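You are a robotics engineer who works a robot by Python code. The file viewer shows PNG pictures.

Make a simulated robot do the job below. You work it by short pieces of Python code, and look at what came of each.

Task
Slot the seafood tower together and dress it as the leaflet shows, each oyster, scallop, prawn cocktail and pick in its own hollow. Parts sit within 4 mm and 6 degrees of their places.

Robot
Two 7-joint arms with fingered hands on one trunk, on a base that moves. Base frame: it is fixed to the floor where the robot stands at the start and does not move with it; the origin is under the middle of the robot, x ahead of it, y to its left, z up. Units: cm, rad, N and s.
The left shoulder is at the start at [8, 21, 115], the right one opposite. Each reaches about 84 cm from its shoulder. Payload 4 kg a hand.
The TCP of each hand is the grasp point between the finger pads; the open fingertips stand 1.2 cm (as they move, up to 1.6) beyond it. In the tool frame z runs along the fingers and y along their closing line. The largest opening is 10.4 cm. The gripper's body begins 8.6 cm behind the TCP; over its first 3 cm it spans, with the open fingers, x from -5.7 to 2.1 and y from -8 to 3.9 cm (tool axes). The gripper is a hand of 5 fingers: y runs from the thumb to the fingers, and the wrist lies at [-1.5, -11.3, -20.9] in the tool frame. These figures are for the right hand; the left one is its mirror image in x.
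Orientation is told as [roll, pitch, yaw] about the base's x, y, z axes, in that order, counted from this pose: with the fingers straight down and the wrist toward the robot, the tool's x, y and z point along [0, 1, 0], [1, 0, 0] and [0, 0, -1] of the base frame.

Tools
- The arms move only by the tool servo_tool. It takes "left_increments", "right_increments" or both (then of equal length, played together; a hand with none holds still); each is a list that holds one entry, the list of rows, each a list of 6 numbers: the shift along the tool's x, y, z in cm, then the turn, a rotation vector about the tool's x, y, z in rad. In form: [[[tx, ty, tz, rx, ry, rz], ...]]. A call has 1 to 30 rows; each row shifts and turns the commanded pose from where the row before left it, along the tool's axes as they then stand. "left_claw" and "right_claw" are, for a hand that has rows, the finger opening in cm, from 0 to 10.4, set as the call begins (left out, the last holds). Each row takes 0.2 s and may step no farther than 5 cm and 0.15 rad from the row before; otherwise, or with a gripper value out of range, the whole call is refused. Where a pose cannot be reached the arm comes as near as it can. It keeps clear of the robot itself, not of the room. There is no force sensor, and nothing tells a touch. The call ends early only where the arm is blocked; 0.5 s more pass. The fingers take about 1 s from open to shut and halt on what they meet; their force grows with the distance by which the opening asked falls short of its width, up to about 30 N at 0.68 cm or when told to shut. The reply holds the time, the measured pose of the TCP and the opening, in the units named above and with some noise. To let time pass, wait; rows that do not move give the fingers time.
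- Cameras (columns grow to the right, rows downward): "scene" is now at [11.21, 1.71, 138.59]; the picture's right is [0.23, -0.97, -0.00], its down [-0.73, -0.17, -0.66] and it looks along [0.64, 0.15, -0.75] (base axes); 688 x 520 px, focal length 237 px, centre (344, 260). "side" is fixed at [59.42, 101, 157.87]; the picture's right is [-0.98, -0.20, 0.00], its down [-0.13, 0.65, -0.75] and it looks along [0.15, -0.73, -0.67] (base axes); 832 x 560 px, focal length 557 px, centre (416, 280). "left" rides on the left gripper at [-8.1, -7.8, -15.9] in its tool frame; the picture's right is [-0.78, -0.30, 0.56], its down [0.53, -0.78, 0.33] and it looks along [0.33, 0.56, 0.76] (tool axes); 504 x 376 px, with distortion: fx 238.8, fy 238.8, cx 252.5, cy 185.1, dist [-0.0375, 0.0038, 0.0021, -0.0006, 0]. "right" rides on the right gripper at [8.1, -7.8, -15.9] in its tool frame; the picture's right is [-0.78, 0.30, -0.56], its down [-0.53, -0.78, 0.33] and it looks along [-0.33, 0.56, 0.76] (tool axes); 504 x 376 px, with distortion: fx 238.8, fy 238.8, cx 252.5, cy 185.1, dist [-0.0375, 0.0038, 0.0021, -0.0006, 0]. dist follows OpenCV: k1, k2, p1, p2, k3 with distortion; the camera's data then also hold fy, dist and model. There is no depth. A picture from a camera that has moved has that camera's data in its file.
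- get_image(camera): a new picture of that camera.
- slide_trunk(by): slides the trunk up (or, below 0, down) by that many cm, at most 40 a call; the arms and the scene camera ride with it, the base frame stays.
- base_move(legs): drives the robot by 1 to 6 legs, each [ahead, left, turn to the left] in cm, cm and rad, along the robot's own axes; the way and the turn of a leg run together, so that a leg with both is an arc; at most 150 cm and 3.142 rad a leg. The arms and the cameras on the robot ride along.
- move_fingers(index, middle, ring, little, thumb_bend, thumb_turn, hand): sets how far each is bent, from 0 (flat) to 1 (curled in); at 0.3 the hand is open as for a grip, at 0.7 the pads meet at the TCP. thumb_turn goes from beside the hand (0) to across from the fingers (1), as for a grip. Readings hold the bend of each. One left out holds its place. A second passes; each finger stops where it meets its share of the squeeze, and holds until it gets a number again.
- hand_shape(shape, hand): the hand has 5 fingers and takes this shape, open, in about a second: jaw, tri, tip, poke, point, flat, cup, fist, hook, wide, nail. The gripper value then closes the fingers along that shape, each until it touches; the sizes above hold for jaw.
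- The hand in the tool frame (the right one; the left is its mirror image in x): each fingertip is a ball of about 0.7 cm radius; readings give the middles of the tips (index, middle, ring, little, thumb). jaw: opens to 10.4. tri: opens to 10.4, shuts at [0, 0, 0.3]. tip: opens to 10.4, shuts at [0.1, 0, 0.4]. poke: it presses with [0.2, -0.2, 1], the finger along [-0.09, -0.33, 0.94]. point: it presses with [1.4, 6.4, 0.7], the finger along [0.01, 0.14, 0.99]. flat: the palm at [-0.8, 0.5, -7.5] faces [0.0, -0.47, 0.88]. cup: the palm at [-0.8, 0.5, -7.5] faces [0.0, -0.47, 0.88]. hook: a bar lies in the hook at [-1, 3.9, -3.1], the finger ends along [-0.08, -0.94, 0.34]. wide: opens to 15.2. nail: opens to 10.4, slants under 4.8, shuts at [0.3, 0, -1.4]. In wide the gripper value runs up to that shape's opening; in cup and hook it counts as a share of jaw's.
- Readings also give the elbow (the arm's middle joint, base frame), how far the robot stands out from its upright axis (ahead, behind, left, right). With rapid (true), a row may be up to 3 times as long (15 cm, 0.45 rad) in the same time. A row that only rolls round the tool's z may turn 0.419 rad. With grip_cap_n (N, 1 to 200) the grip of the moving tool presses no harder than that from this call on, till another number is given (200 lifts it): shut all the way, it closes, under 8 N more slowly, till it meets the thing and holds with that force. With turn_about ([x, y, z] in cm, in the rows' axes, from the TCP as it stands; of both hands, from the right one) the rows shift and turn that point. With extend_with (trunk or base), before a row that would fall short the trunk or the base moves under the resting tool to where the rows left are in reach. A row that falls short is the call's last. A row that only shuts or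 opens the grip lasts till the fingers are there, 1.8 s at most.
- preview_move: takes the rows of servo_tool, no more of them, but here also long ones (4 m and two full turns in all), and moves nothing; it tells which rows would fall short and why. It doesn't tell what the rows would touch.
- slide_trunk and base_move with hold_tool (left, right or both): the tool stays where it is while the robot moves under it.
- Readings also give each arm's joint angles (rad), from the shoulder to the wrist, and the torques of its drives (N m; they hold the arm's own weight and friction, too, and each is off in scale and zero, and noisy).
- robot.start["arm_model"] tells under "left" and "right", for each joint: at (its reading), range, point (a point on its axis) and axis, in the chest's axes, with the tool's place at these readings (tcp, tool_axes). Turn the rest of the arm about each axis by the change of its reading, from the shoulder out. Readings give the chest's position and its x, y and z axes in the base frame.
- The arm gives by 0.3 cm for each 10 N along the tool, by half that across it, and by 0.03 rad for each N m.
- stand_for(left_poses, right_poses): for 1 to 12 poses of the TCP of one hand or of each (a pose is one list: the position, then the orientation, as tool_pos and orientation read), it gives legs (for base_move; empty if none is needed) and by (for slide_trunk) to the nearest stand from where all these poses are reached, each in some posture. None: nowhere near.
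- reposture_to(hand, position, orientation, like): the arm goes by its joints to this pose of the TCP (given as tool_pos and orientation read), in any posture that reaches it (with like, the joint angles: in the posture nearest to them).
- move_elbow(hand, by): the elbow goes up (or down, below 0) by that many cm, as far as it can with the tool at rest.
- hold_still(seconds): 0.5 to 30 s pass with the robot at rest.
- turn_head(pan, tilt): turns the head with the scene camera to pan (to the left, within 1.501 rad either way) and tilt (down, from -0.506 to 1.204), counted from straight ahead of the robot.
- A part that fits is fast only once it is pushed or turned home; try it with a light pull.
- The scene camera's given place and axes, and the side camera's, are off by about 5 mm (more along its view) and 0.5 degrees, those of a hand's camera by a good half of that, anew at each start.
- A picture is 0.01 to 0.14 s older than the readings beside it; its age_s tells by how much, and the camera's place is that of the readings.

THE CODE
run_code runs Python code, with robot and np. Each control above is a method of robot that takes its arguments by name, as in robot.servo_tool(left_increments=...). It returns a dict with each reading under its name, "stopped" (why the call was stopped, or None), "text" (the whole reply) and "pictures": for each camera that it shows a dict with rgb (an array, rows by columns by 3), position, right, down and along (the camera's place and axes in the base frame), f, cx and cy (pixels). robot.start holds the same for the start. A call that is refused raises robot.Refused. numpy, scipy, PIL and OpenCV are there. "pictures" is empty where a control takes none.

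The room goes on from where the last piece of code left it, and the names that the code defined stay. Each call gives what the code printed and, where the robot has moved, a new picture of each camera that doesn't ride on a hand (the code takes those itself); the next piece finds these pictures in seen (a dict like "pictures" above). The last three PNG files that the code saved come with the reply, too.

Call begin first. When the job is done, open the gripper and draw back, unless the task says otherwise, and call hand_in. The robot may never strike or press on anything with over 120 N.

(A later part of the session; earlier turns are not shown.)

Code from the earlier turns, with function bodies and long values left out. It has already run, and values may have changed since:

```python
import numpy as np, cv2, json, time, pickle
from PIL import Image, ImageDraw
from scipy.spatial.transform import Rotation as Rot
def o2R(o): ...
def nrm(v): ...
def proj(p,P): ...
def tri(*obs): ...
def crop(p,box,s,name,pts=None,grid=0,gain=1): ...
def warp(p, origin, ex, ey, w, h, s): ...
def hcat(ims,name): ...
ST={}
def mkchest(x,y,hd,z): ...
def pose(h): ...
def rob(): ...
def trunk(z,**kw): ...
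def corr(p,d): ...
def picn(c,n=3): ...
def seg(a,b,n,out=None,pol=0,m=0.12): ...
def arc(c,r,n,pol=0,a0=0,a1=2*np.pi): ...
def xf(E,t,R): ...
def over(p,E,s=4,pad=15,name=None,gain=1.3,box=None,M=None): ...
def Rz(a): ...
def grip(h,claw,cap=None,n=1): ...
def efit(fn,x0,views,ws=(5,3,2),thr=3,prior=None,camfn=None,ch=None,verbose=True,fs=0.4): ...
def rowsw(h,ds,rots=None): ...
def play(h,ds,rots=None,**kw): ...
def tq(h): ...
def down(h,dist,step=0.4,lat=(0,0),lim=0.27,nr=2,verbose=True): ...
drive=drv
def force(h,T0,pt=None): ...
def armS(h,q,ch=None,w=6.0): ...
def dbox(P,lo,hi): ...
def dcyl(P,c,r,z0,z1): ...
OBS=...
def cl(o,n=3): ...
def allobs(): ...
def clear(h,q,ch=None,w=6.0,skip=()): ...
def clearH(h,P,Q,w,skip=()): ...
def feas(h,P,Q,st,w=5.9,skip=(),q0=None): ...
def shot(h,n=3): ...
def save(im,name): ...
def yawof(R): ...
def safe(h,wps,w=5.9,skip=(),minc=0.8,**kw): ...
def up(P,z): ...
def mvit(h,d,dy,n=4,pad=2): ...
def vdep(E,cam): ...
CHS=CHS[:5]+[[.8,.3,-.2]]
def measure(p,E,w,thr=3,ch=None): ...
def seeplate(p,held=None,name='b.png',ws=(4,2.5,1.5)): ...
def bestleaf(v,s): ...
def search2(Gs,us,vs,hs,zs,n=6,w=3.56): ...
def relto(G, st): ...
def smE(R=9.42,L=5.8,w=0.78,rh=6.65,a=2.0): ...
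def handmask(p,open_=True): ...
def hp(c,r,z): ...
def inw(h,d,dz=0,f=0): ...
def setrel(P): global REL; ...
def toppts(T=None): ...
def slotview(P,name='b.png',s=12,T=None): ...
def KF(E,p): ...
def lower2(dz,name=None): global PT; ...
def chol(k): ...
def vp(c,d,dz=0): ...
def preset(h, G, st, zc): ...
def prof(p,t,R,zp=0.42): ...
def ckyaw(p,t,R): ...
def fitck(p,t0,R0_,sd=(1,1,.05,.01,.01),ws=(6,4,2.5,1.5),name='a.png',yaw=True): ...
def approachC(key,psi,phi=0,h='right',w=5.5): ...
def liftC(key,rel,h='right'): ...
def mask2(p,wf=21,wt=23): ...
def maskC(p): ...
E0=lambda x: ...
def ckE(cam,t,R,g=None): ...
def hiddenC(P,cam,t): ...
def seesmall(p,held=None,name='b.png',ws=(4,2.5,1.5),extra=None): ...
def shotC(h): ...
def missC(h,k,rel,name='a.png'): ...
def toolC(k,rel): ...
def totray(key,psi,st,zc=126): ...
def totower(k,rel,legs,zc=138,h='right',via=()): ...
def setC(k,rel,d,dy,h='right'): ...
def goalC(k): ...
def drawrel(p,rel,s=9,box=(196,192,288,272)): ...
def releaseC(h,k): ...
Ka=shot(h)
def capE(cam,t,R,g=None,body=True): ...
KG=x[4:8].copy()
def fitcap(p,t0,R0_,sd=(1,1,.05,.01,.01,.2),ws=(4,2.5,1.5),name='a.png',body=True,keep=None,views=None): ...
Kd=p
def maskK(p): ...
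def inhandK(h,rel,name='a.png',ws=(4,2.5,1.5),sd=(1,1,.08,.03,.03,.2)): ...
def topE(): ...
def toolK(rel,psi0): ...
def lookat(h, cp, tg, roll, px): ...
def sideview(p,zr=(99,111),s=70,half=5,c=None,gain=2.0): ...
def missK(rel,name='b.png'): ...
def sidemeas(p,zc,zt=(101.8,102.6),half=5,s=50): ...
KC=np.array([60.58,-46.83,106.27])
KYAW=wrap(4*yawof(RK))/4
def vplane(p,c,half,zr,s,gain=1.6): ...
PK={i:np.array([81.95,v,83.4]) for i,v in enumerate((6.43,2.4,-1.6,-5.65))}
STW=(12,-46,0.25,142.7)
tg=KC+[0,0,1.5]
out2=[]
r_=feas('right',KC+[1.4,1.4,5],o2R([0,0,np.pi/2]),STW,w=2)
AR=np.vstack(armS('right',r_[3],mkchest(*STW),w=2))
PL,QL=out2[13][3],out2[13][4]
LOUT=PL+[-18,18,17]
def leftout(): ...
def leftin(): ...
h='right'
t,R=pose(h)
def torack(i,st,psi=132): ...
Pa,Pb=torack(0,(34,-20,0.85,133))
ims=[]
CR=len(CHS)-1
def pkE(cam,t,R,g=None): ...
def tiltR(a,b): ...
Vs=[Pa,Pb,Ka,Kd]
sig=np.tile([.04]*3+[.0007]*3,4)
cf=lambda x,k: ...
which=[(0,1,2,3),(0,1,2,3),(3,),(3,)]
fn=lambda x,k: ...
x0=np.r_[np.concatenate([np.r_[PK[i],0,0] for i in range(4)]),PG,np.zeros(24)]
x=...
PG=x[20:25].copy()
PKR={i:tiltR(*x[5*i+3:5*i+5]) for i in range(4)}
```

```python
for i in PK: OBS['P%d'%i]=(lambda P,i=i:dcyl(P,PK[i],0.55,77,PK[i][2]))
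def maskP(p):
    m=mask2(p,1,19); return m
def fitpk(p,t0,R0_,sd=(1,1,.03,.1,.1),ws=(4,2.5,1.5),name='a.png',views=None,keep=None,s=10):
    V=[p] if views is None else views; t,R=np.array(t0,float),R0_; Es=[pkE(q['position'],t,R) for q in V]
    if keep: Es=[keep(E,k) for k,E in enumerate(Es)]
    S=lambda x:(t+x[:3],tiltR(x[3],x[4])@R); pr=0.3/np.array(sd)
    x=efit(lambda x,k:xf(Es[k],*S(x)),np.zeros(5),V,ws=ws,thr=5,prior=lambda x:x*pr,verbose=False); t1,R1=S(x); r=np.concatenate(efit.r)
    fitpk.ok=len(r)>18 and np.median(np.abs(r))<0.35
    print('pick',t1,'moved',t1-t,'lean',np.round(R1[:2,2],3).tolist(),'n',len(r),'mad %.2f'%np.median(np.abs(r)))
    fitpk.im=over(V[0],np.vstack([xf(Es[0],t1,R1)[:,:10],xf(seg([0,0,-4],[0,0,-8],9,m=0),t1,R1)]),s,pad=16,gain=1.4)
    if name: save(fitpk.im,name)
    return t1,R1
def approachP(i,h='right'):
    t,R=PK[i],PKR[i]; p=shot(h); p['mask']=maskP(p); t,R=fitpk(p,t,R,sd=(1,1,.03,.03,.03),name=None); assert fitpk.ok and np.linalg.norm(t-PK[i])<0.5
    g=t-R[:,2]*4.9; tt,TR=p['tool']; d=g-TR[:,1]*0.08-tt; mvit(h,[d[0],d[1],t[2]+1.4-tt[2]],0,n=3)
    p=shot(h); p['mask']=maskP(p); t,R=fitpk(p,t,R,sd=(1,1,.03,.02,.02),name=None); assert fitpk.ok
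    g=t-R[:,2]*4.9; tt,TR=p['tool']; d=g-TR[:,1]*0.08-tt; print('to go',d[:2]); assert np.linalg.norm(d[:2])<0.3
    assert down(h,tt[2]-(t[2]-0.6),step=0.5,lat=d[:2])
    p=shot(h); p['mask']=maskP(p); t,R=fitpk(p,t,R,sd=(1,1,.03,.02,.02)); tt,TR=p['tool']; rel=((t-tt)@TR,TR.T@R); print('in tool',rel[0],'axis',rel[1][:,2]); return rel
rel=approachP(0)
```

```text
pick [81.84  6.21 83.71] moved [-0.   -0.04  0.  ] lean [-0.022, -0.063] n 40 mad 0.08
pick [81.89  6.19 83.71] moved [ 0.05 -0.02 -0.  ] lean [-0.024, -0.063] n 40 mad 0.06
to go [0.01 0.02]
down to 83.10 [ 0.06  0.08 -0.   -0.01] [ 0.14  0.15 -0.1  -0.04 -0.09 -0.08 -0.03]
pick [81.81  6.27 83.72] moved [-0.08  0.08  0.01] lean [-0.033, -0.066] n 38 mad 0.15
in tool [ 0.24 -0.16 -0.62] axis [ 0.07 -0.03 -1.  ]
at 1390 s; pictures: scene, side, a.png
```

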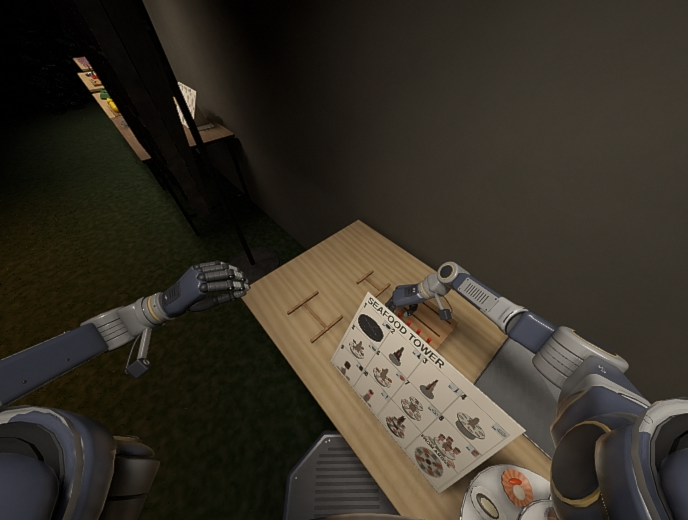

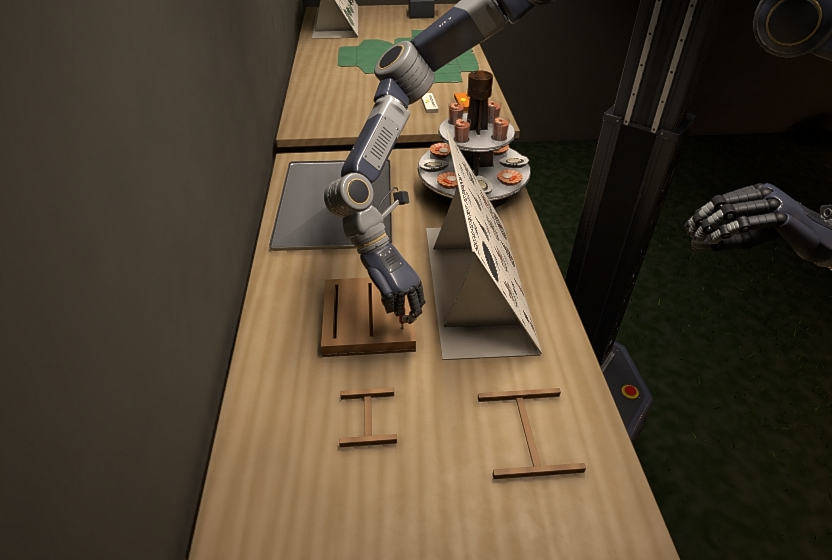

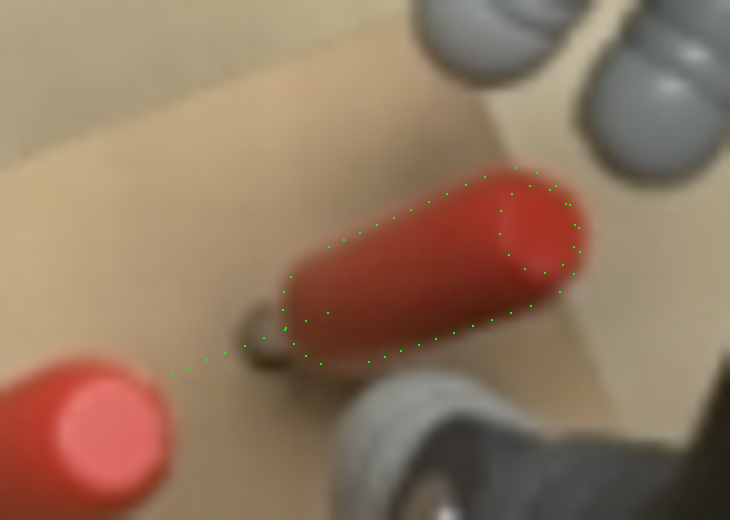

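```python
def inhandP(h,rel,name='a.png',ws=(4,2.5,1.5),sd=(1,1,.05,.1,.1)):
    p=picn(h,3); p['mask']=maskP(p); tt,TR=p['tool']; t,R=fitpk(p,tt+TR@rel[0],TR@rel[1],sd=sd,name=name,ws=ws)
    rel=((t-tt)@TR,TR.T@R); print('  in tool',rel[0],'axis',np.round(rel[1][:2,2],3).tolist(),'open',ST[h+'_opening']); inhandP.p=p; inhandP.w=(t,R); return rel
grip(h,0,5,2); rel=inhandP(h,(np.array([0,0.05,rel[0][2]]),rel[1]@np.eye(3) if False else o2R([0,0,np.radians(132)]).T),ws=(5,3,2,1.5))
```

```text
right open 0.45 tips [[0.89, 0.94, 0.39], [-0.92, 0.64, 0.43], [-2.52, -0.68, -5.64], [-3.61, -0.83, -6.28], [-0.04, -1.04, 0.26]] bend [0.68, 0.7, 0.96, 0.97, 0.67, 1.0]
pick [81.82  6.33 83.73] moved [-0.05 -0.24  0.  ] lean [-0.037, -0.05] n 28 mad 0.08
  in tool [ 0.2  -0.09 -0.62] axis [0.058, -0.019] open 0.45
at 1391 s; pictures: scene, side, a.png
```

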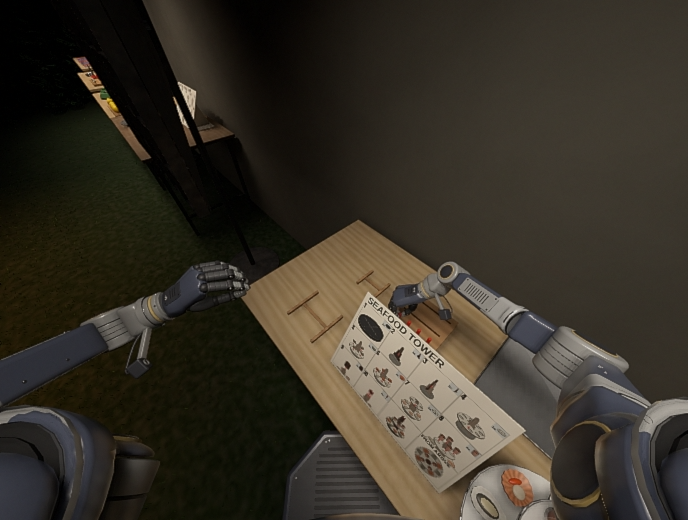

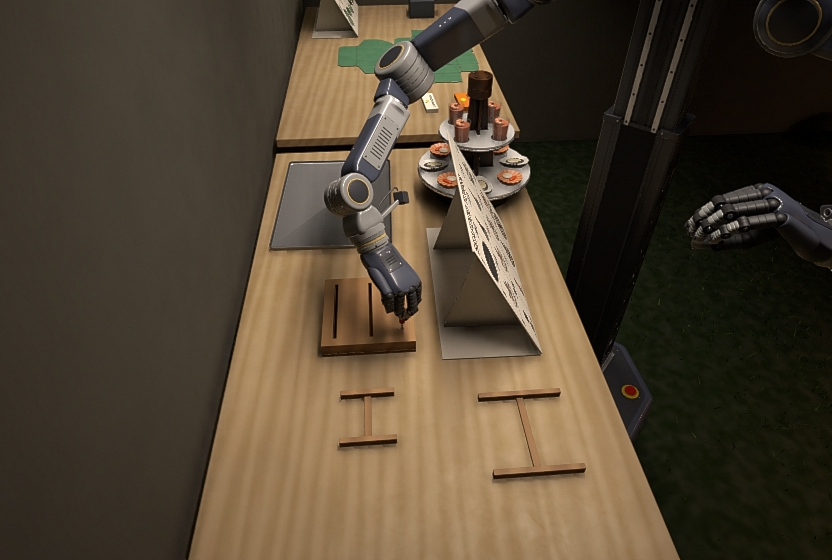

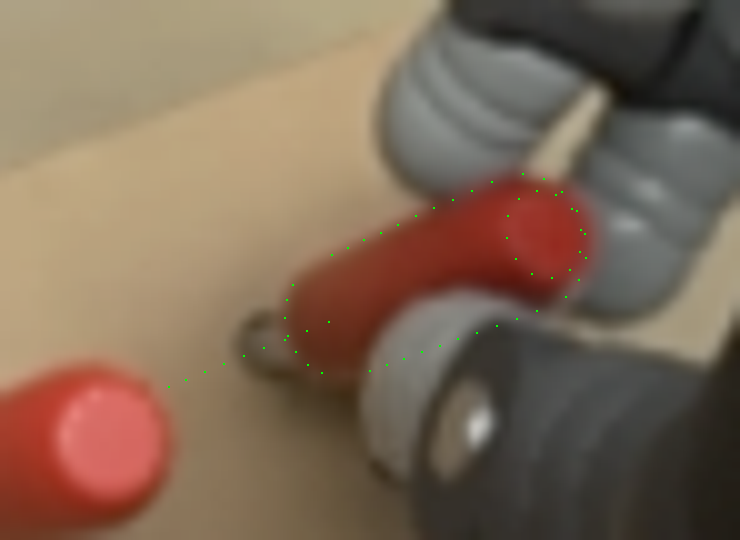

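```python
play(h,[[0,0,0.3]]*6+[[0,0,0.6]]*9+[[0,0,0]]*2); rel=inhandP(h,rel,name=None,ws=(5,3,2,1.5)); print(ST['right_fingertips'])
p=inhandP.p; hcat([fitpk.im,crop(p,(190,200,280,270),9,None,gain=1.4,grid=10)],'a.png'); OBS.pop('P0')
ps=picn('side',3); q=proj(ps,inhandP.w[0]-[0,0,4])[0]; crop(ps,(q[0]-30,q[1]-35,q[0]+30,q[1]+35),10,'b.png',gain=1.5)
```

```text
pick [81.87  6.18 91.05] moved [-0.02  0.    0.  ] lean [-0.041, -0.06] n 32 mad 0.13
  in tool [ 0.21 -0.08 -0.62] axis [0.067, -0.024] open 0.25
[[0.95, 0.82, 0.43], [-0.92, 0.64, 0.43], [-2.54, -0.54, -6.1], [-3.67, -0.63, -6.66], [-0.04, -1.04, 0.26]]
at 1395 s; pictures: scene, side, a.png, b.png
```

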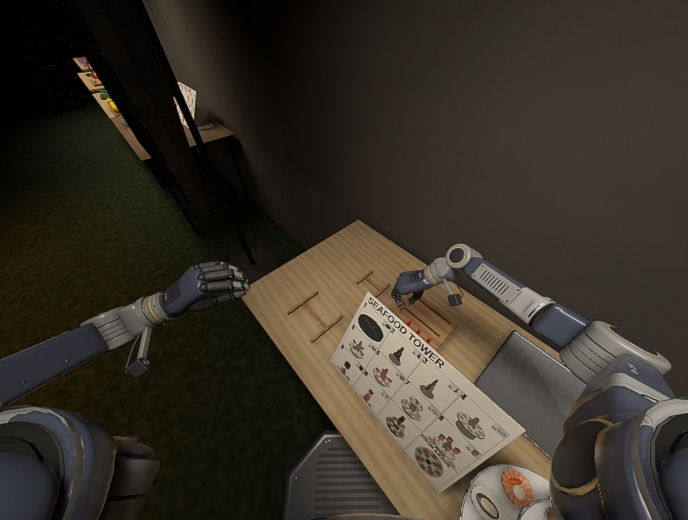

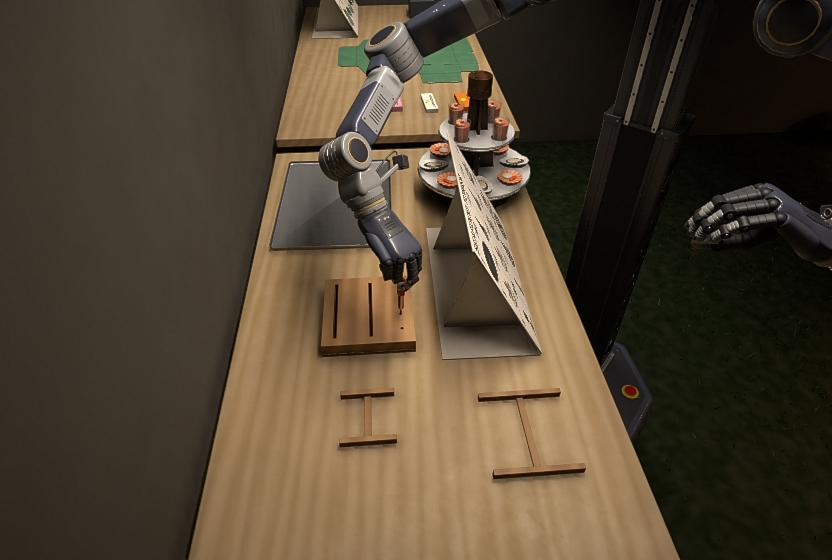

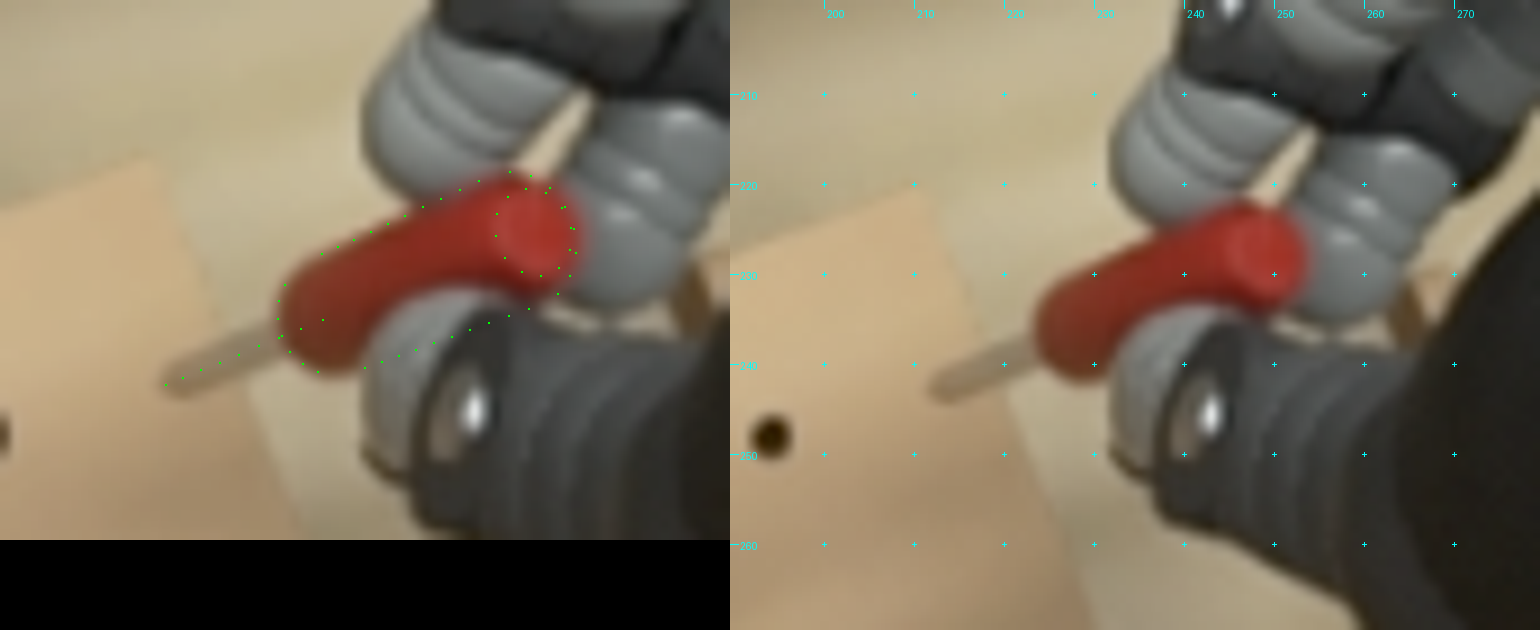

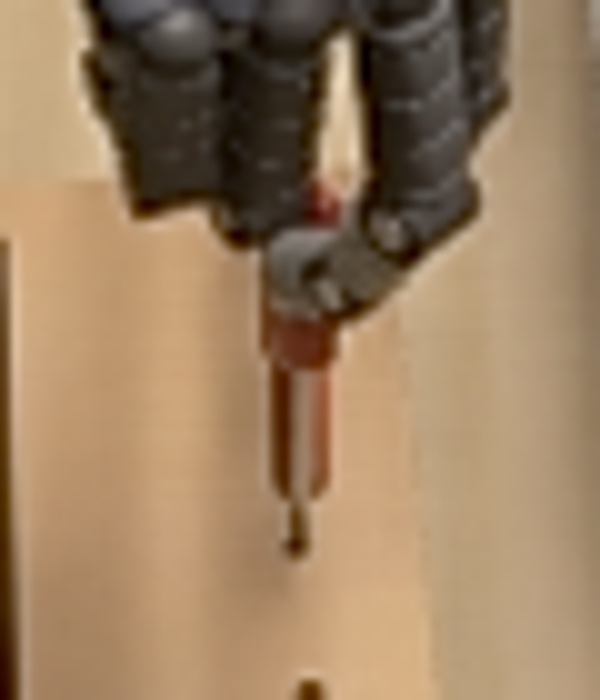

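```python
def khole(k,t=None,yaw=None):
    t=KC if t is None else t; yaw=KYAW if yaw is None else yaw; a=yaw+np.pi/4+k*np.pi/2
    return np.array([t[0]+KG[2]*np.cos(a),t[1]+KG[2]*np.sin(a),t[2]])
LP=7.75
def upright(rel,psi):
    Q=o2R([0,0,psi]); ax=Q@rel[1][:,2]; r=np.cross(ax,[0,0,1.]); return Rot.from_rotvec(r).as_matrix()@Q
def totowerP(k,rel,psi=np.pi/2,above=2.2,h='right'):
    t,R=pose(h); safe(h,[(up(t+[2,0,0],100),R),(up(t+[2,0,0],121.5-(STW[3]-rob()[3])),R)],w=0.6,st=1.5,pad=1,quiet=True)
    trunk(STW[3]); print(pose(h)[0]); x,y,a,z=rob()
    drive(16,-36,a); drive(*STW[:3])
    Q=upright(rel,psi); P=khole(k)+[0,0,LP+above]-Q@rel[0]
    safe(h,[(up(P,121.5),Q)],w=0.6,st=2.0,sr=0.1,pad=1,quiet=True); leftin()
    safe(h,[(P,Q)],w=0.6,st=1.0,pad=2)
totowerP(0,rel)
rel=inhandP(h,rel,name=None); pR=inhandP.p; pL=picn('left',3)
hcat([crop(pR,(160,195,280,305),8,None,gain=1.5,grid=10),sideview(pL,zr=(104,118),s=63,c=KC)],'a.png'); crop(pL,None,2,'b.png',gain=1.4)
```

```text
path err 0.00 margin 0.56 leaf 5.7 P1 8.6 P2 10.5 rack 13.2 q [ 0.84  1.37 -1.3   1.27  1.85 -1.45 -1.06]
robot [ 34.23 -19.75   0.86 142.89]
[ 84.     6.48 121.4 ]
robot [ 15.89 -36.19   0.85 142.94]
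robot [ 12.08 -45.99   0.25 142.87]
path err 0.00 margin 0.65 cap 14.0 spine 17.2 Cp3 22.8 Cp0 22.8 q [ 0.78  1.39 -1.38  1.5   1.79 -1.27 -0.65]
path err 0.00 margin 0.36 leaf 7.0 cap 10.6 Cp0 11.1 spine 12.4 q [ 0.76  0.69 -1.63  0.98 -0.13  0.89  0.69]
path err 0.00 margin 0.78 cap 8.1 spine 11.4 Cp0 16.9 Cp1 17.4 q [ 0.8   1.28 -1.48  1.49  1.72 -1.18 -0.71]
right pos [ 61.99 -45.24 115.46] ori [0.063, 0.021, 1.57] open 0.26 err [-0.1   0.13 -0.12] 0.005 q [ 0.8   1.32 -1.52  1.51  1.75 -1.13 -0.7 ] elb [ 48.26 -81.69 135.58] t 1414
pick [ 61.87 -45.36 116.19] moved [0.   0.03 0.  ] lean [-0.018, 0.038] n 30 mad 0.15
  in tool [ 0.21 -0.05 -0.63] axis [0.081, 0.016] open 0.26
at 1414 s; pictures: scene, side, a.png, b.png
```

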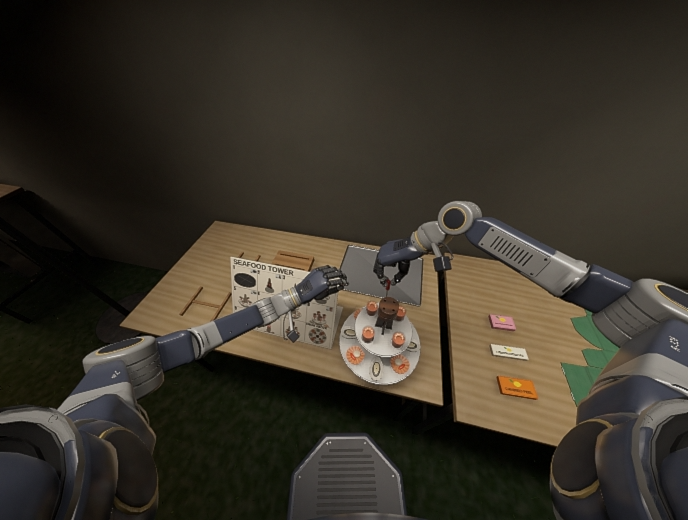

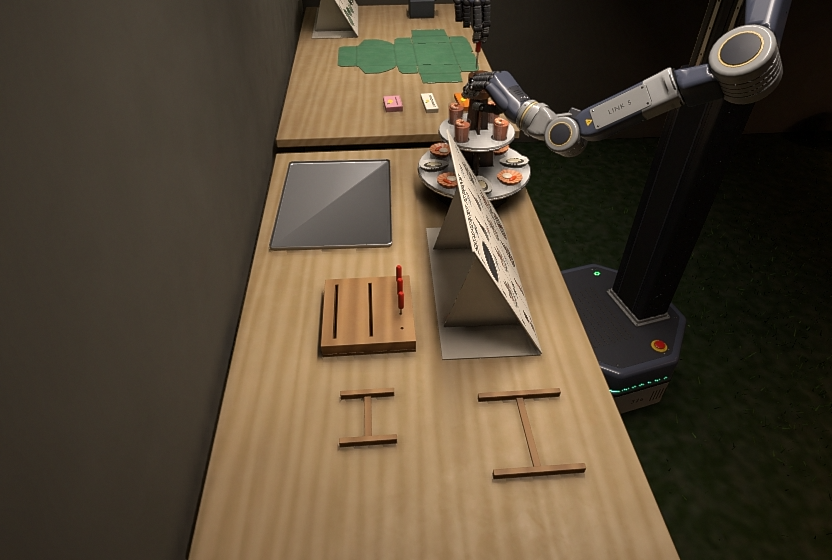

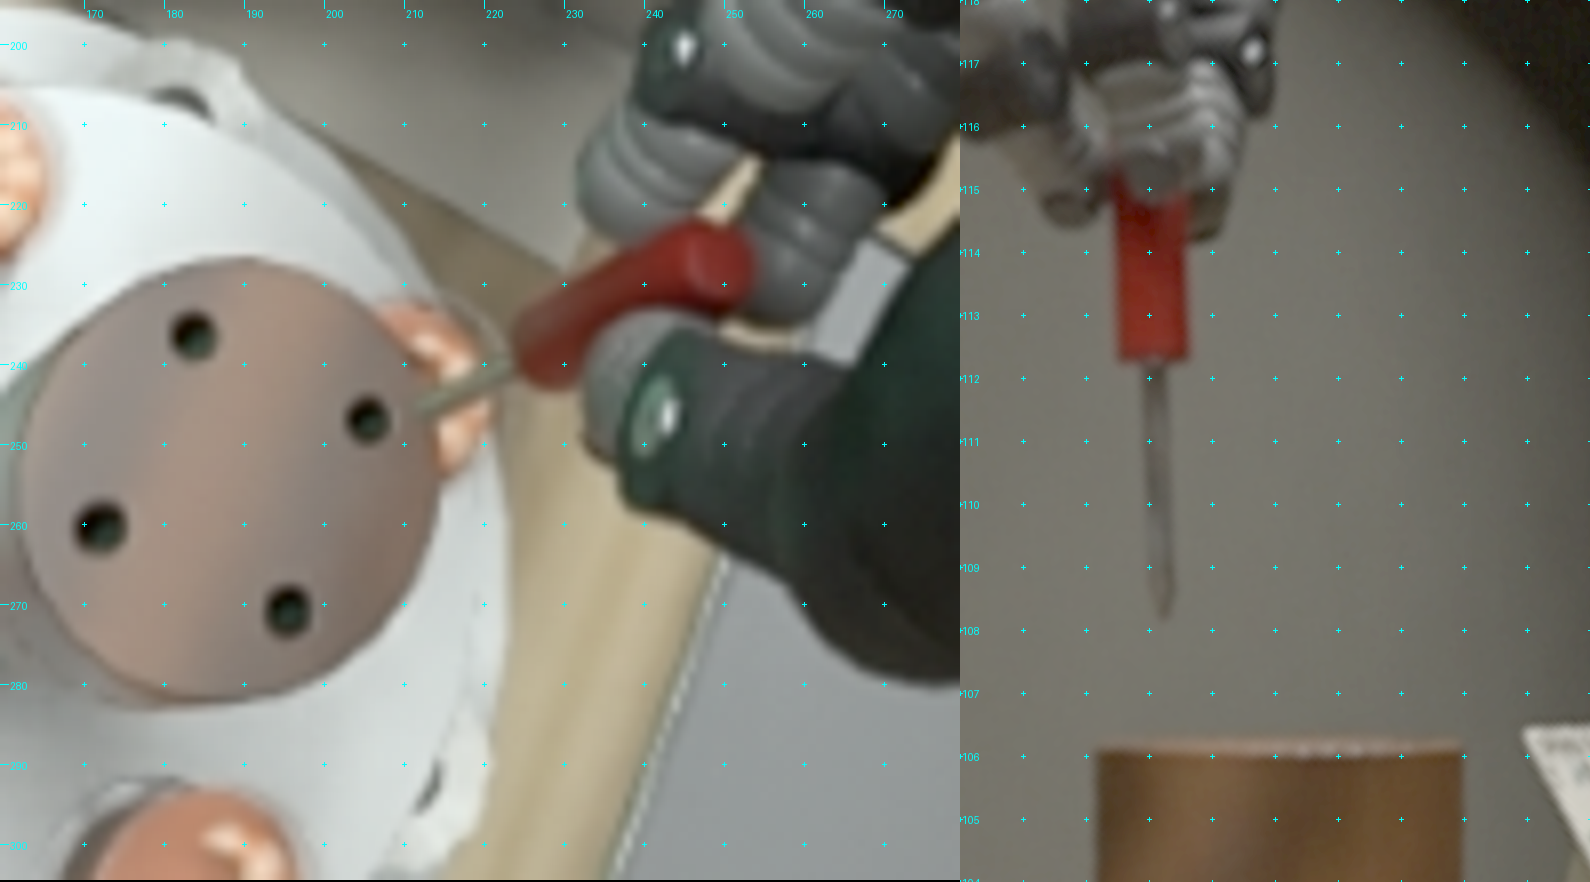

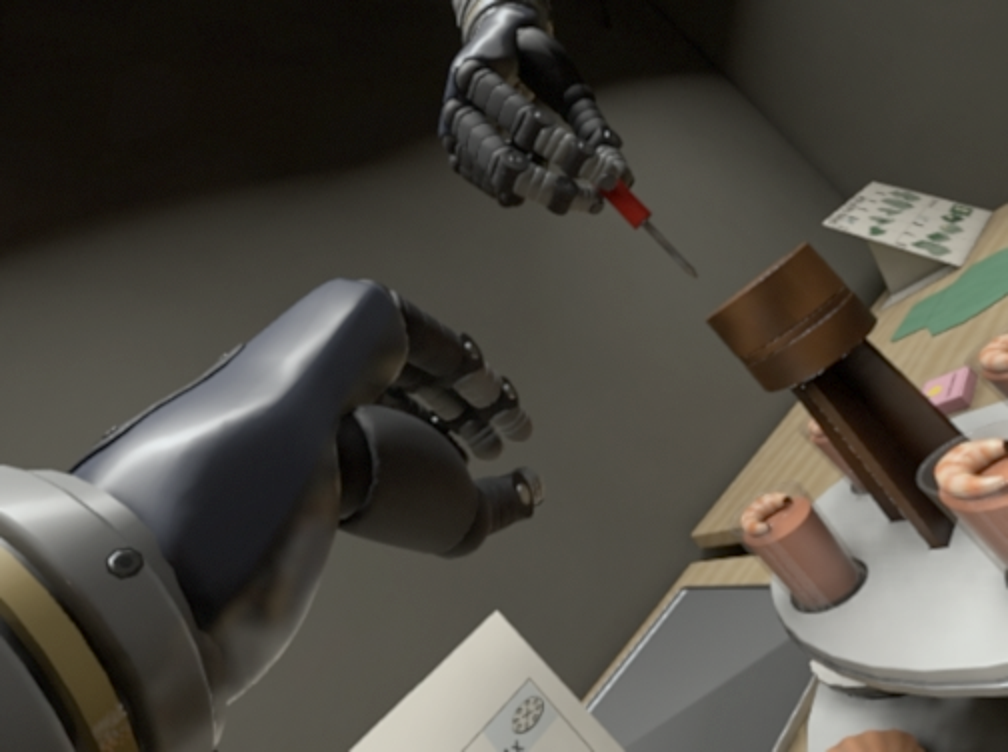

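```python
import inspect
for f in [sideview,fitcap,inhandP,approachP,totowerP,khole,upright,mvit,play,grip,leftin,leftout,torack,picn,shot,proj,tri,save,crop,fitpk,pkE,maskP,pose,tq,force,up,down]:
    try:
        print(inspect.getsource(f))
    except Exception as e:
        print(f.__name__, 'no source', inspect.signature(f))
print(pose('right'),pose('left'),rel,LP,PG)
```

```text
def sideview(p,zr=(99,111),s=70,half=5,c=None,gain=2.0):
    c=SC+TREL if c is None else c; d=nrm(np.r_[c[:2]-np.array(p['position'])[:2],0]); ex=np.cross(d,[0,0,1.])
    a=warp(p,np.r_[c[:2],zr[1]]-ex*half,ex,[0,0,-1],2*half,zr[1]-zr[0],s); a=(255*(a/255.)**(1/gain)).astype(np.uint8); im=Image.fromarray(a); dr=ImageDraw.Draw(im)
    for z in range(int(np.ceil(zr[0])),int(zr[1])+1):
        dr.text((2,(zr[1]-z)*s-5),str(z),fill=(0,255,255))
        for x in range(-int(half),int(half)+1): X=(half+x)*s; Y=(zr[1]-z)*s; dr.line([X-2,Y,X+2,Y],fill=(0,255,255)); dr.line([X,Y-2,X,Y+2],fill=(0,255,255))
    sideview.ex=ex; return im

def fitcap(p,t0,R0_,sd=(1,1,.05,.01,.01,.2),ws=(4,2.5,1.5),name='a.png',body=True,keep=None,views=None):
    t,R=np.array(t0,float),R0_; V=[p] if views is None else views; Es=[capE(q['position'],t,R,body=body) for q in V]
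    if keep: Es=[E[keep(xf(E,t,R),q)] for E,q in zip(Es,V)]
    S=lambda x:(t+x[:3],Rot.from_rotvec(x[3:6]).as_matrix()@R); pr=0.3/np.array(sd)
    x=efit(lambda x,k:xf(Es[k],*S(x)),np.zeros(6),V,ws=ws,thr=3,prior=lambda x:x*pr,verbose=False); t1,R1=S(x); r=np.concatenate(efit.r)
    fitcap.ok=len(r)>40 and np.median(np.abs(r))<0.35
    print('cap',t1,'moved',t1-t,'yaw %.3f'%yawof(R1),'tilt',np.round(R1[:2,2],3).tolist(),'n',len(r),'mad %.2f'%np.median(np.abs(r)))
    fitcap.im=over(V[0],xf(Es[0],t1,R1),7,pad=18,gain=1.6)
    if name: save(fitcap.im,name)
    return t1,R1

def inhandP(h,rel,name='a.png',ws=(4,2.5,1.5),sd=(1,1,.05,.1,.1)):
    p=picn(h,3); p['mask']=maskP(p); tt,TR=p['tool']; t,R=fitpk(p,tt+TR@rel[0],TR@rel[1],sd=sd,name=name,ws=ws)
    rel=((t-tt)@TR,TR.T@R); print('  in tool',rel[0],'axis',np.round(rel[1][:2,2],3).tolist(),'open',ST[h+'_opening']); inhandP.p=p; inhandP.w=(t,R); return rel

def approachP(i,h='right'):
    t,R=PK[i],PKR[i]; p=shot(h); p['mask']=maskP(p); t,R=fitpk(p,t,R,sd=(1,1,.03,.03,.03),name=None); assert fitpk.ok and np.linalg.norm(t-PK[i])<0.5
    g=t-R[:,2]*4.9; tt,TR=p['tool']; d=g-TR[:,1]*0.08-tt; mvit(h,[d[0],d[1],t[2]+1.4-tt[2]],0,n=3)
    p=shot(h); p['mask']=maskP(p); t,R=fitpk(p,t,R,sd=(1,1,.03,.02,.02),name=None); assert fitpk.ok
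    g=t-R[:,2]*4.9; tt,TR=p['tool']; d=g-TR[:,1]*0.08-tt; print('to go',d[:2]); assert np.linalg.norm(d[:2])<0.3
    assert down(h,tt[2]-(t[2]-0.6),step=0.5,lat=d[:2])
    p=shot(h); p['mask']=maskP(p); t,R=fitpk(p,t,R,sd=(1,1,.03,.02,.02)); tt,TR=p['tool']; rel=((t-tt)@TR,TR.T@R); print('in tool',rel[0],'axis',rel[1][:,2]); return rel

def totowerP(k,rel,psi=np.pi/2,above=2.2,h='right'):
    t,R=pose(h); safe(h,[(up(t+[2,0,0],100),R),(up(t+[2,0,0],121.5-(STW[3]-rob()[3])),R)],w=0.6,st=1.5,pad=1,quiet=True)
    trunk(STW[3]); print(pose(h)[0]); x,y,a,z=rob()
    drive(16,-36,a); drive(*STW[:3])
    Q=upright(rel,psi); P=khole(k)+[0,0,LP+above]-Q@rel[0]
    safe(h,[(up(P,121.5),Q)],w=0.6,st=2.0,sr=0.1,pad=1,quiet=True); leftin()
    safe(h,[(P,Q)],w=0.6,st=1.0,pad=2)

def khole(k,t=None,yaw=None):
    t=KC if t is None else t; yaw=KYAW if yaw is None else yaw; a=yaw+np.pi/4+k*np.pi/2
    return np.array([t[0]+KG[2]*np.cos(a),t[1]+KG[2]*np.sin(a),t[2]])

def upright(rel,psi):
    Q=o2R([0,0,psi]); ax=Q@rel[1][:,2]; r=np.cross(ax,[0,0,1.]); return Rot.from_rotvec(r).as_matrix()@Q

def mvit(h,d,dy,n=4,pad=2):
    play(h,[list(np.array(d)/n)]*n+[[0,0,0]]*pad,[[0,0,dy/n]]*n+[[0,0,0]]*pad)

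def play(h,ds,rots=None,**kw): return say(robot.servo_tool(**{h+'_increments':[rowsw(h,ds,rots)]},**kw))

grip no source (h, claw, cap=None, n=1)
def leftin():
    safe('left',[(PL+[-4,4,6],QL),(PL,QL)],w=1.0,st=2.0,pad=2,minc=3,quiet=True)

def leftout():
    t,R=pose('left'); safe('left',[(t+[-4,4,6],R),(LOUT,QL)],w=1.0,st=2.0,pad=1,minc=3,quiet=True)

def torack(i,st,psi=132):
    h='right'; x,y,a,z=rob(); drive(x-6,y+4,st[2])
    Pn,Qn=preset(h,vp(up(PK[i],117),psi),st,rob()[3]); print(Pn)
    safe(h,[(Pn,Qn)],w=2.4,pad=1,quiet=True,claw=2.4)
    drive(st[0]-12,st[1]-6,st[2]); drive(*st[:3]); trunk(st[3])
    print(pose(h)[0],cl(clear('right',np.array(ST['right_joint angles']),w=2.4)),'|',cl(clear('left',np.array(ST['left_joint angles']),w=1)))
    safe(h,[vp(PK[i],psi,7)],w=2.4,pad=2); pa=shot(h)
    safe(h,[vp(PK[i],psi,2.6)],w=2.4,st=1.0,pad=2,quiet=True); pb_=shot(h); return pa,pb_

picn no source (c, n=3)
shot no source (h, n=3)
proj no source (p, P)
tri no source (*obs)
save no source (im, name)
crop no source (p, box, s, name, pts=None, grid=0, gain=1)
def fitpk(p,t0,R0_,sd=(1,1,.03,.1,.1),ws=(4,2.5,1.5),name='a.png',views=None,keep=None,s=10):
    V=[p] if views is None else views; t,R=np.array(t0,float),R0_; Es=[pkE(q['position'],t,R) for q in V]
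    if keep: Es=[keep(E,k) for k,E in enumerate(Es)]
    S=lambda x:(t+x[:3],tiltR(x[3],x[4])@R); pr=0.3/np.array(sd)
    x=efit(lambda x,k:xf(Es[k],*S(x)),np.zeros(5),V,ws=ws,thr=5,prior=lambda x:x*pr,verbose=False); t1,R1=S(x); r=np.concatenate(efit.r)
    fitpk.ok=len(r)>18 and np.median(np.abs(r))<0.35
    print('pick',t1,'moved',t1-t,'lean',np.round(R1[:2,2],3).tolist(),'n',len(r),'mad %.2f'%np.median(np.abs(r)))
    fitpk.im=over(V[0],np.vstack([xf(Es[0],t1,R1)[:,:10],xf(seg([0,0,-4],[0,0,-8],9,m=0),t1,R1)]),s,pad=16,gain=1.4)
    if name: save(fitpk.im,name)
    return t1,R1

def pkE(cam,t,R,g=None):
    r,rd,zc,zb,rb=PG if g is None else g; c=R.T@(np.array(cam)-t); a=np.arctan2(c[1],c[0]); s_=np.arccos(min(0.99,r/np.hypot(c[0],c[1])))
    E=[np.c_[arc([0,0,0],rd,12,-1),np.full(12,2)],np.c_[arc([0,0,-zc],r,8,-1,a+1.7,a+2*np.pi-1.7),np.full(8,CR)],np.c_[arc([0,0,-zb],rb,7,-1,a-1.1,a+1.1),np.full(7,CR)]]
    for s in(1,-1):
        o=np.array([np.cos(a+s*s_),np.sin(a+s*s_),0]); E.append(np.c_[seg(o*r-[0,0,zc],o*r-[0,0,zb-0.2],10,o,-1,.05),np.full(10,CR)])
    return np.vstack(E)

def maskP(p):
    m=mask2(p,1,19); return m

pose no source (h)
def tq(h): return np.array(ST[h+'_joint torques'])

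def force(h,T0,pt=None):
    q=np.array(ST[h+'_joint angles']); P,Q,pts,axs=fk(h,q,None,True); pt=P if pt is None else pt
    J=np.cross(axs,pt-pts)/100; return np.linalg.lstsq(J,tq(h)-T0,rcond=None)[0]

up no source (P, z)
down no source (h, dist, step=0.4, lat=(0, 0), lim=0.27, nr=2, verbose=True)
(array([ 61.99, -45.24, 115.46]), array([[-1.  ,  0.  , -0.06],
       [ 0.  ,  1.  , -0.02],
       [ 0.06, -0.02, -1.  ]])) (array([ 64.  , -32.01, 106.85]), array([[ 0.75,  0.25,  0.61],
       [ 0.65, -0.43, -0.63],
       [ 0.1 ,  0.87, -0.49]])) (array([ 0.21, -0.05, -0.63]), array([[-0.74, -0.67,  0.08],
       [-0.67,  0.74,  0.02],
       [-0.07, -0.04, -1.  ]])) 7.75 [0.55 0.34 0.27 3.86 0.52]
at 1414 s; pictures: none, as the robot has not moved
```

```python
pR=picn('right',4); pL=picn('left',4)
print(pR['position'],pL['position'],pR['tool'][0])
c=proj(pR,KC[None])[0]; print(c)
im1=crop(pR,(int(c[0])-40,int(c[1])-45,int(c[0])+40,int(c[1])+35),11,'a.png',gain=1.5,grid=5)
im2=sideview(pL,zr=(104,114),s=80,half=4,c=KC); save(im2,'b.png')
for k in range(4): print(k,khole(k),proj(pR,khole(k)[None])[0])
```

```text
[ 54.86 -52.8  132.48] [ 45.98 -24.06 106.81] [ 62.04 -45.32 115.55]
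[189.67 252.52]
0 [ 61.92 -45.44 106.27] [205.66 246.14]
1 [ 59.19 -45.49 106.27] [183.89 235.54]
2 [ 59.24 -48.22 106.27] [172.3  259.45]
3 [ 61.97 -48.17 106.27] [195.62 269.87]
at 1414 s; pictures: a.png, b.png
```

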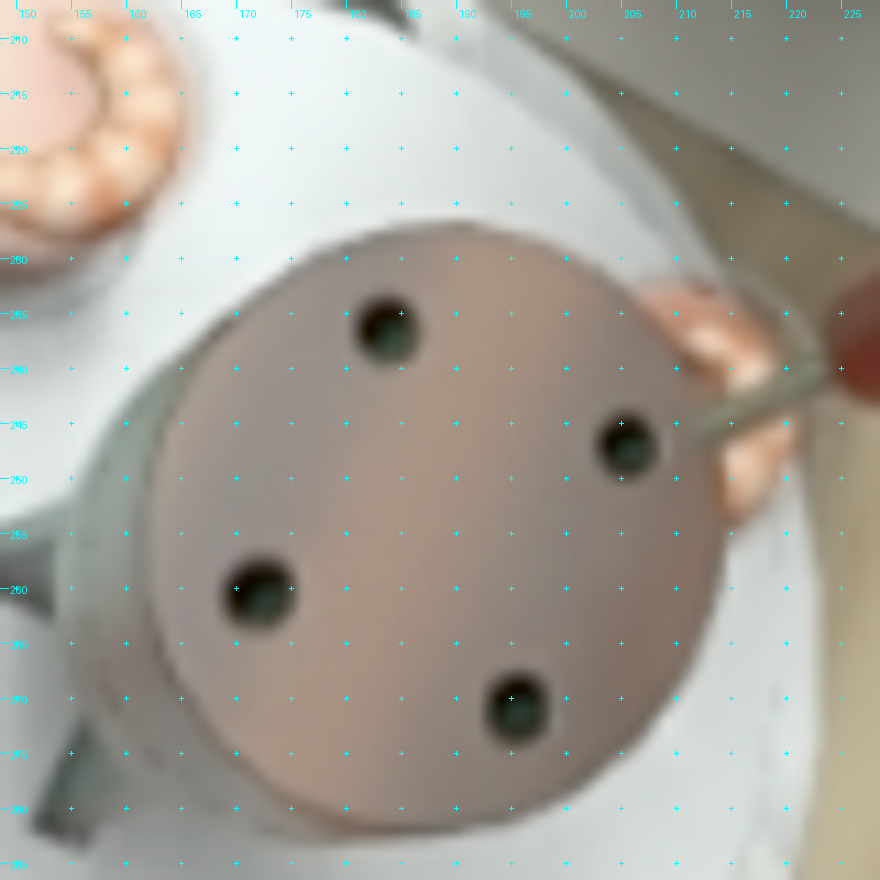

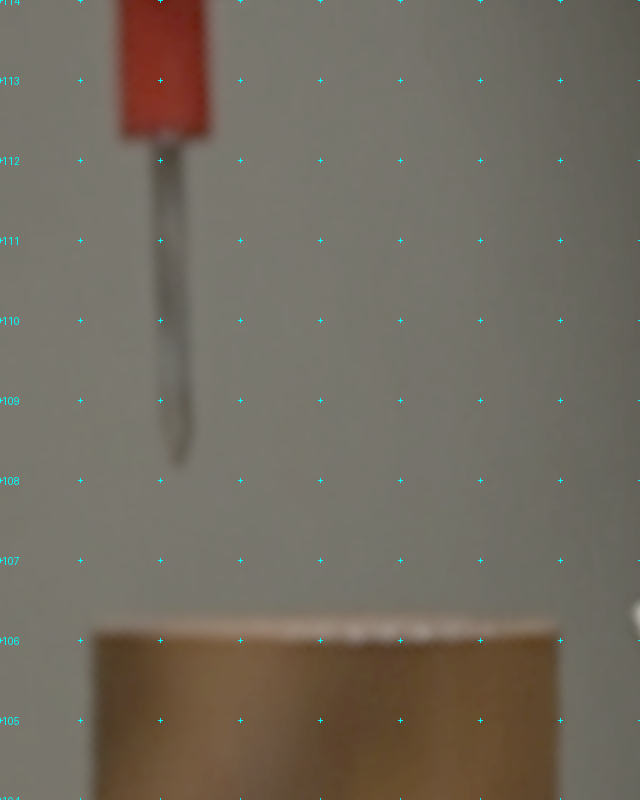

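```python
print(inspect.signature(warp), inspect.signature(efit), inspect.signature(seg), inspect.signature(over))
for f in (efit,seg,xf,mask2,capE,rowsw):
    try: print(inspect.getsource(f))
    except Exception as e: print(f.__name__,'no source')
print(pR.keys())
from scipy.ndimage import gaussian_filter1d
def sideprof(p,z0,z1,c=None,half=4.5,s=40):
    c=KC if c is None else c; d=nrm(np.r_[c[:2]-np.array(p['position'])[:2],0]); ex=np.cross(d,[0,0,1.])
    a=warp(p,np.r_[c[:2],z1]-ex*half,ex,[0,0,-1],2*half,z1-z0,s).astype(float).mean(0)
    return (np.arange(len(a))+0.5)/s-half,a,ex,d
def edgeat(x,a,x0,w=0.3):
    g=np.linalg.norm(np.gradient(gaussian_filter1d(a,1.5,axis=0),axis=0),axis=1); m=np.abs(x-x0)<w
    gm=g[m]; k=np.clip(gm-0.5*gm.max(),0,None); return (x[m]*k).sum()/k.sum()
x,a,ex,d=sideprof(pL,104.3,105.6); print(edgeat(x,a,-2.85),edgeat(x,a,2.97))
x,a,ex,d=sideprof(pL,112.6,113.2); print(edgeat(x,a,-2.5),edgeat(x,a,-1.4))
x,a,ex,d=sideprof(pL,113.6,114.2); print(edgeat(x,a,-2.5),edgeat(x,a,-1.4))
for z in (108.8,109.5,110.2,111,111.6):
    x,a,ex,d=sideprof(pL,z-.25,z+.25); print(z,edgeat(x,a,-2.05,.18),edgeat(x,a,-1.65,.18))
tc,Rc=fitcap(pR,KC,Rz(KYAW),body=False)
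```

```text
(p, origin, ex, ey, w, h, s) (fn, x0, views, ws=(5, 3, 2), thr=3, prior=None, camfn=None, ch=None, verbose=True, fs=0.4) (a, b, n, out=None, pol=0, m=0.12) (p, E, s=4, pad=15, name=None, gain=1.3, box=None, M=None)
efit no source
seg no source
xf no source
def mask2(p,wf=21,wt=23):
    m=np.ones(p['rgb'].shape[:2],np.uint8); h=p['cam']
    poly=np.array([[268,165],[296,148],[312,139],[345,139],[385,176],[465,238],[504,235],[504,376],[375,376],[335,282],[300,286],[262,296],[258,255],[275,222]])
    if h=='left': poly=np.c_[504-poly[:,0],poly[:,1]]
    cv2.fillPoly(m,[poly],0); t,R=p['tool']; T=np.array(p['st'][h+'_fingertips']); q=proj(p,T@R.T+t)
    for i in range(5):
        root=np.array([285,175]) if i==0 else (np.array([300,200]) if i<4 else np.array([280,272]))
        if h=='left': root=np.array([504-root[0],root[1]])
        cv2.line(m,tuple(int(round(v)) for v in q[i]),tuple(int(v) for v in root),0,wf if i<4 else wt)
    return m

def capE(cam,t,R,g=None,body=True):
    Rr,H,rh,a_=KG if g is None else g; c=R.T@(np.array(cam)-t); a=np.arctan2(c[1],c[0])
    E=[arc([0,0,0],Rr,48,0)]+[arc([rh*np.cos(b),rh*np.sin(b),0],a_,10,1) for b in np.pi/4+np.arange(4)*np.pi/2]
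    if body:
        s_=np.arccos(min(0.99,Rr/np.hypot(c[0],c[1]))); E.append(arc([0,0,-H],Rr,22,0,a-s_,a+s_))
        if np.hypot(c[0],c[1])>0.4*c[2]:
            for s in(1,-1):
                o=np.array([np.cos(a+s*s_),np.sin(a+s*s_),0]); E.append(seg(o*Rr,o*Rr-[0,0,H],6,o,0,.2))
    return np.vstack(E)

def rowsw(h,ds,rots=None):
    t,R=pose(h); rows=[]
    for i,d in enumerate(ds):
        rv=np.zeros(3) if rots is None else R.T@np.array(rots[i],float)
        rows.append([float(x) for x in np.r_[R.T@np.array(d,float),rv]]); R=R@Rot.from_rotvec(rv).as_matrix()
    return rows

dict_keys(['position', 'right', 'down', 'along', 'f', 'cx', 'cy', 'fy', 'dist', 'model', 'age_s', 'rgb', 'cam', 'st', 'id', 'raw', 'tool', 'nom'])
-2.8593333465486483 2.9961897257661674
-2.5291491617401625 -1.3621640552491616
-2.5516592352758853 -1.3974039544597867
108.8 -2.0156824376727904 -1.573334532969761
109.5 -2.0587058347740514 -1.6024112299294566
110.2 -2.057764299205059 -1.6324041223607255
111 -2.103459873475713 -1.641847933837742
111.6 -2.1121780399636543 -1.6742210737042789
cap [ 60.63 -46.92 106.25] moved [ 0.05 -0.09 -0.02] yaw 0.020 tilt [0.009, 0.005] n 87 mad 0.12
at 1414 s; pictures: a.png
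```

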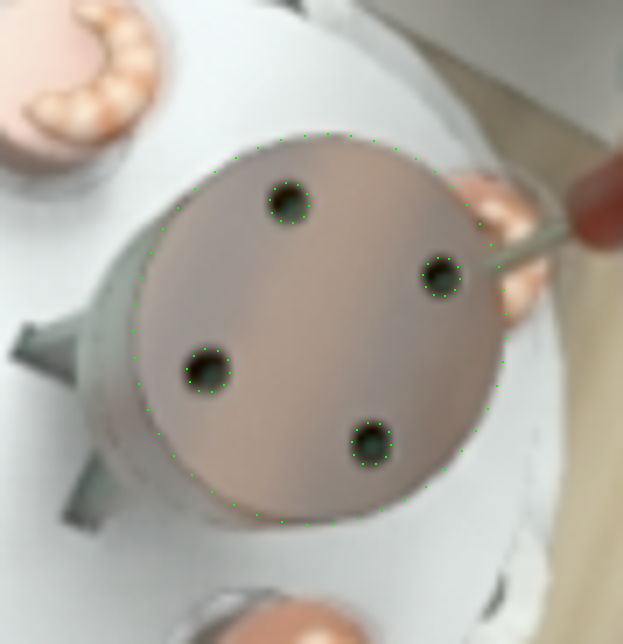

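```python
def twoviews(k,zr=(105,115),n=4,s=70,half=2,name='b.png',pics=None):
    pR,pL=(picn('right',n),picn('left',n)) if pics is None else pics
    pR['mask']=maskP(pR)
    tc,Rc=fitcap(pR,KC,Rz(KYAW),sd=(1,1,.02,.003,.003,.02),body=False,name=None)
    hR=khole(k,tc,yawof(Rc))
    x,a,ex,d=sideprof(pL,104.3,105.6); e0,e1=edgeat(x,a,-2.88,.35),edgeat(x,a,2.95,.35); hL=khole(k)+ex*(e0+e1)/2
    print('left cap edges %.2f %.2f'%(e0,e1))
    ims=[]; exs=[]
    for p,hh in((pR,hR),(pL,hL)):
        im=sideview(p,zr=zr,s=s,half=half,c=hh,gain=1.6); dr=ImageDraw.Draw(im); 
        for y in range(0,im.size[1],10): dr.point([half*s,y],fill=(255,255,0))
        ims.append(im); exs.append(sideview.ex)
    save(hcat(ims) if False else Image.fromarray(np.hstack([np.array(i) for i in ims])),name)
    twoviews.d=(pR,pL,hR,hL,exs); print('exR',exs[0],'exL',exs[1]); return twoviews.d
r=twoviews(0,zr=(105,117),pics=(pR,pL),s=80)
for p,hh in((pR,r[2]),(pL,r[3])):
    for z in (108.8,109.5,110.2,111,111.6):
        x,a,ex,d=sideprof(p,z-.25,z+.25,c=hh,half=1.5); print(z,'%.2f %.2f'%(edgeat(x,a,-.25,.25),edgeat(x,a,.25,.25)))
```

```text
cap [ 60.62 -46.92 106.26] moved [ 0.04 -0.09 -0.01] yaw 0.020 tilt [0.001, 0.001] n 87 mad 0.11
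left cap edges -2.86 3.00
exR [ 0.72 -0.7   0.  ] exL [-0.8 -0.6  0. ]
108.8 -0.47 0.35
109.5 -0.10 0.30
110.2 -0.19 0.30
111 -0.16 0.19
111.6 -0.38 0.40
108.8 -0.18 0.26
109.5 -0.21 0.23
110.2 -0.22 0.20
111 -0.26 0.19
111.6 -0.27 0.15
at 1414 s; pictures: b.png
```

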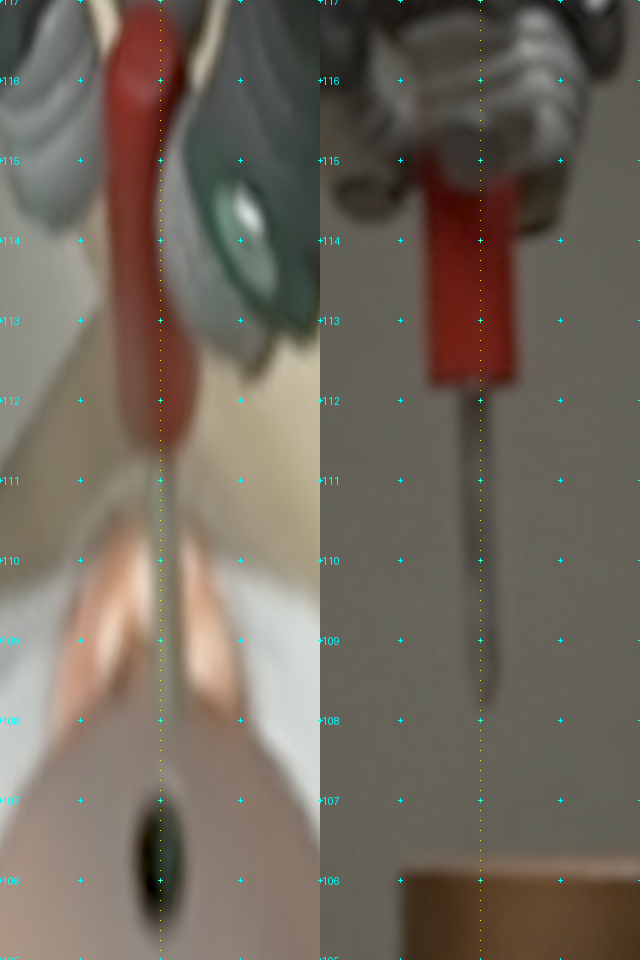

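```python
def fixP(tip,lean,ztip,dz,h='right',n=4):
    pR,pL,hR,hL,exs=twoviews.d; A=np.array([exs[0][:2],exs[1][:2]])
    o=np.linalg.solve(A,tip); l=np.linalg.solve(A,lean); print('tip off',o,'lean',l)
    tt,TR=pose(h); T=np.r_[hR[:2]+o,ztip]; ax=nrm(np.r_[l,1]); r=np.cross(ax,[0,0,1.])
    new=T+Rot.from_rotvec(r).apply(tt-T)+np.r_[-o,dz]; d=new-tt; print('move',d,'rot',r)
    play(h,[list(d/n)]*n+[[0,0,0]]*2,[list(r/n)]*n+[[0,0,0]]*2)
fixP((0.12,0.06),(-0.036,-0.036),108.15,-1.2)
r=twoviews(0,zr=(104.5,115.5),s=80)
```

```text
tip off [ 0.03 -0.14] lean [0.   0.06]
move [-0.06 -0.26 -1.19] rot [ 0.06 -0.    0.  ]
cap [ 60.59 -46.86 106.25] moved [ 0.01 -0.03 -0.02] yaw 0.018 tilt [0.002, 0.003] n 88 mad 0.09
left cap edges -2.87 2.99
exR [ 0.76 -0.65  0.  ] exL [-0.8 -0.6  0. ]
at 1416 s; pictures: scene, side, b.png
```

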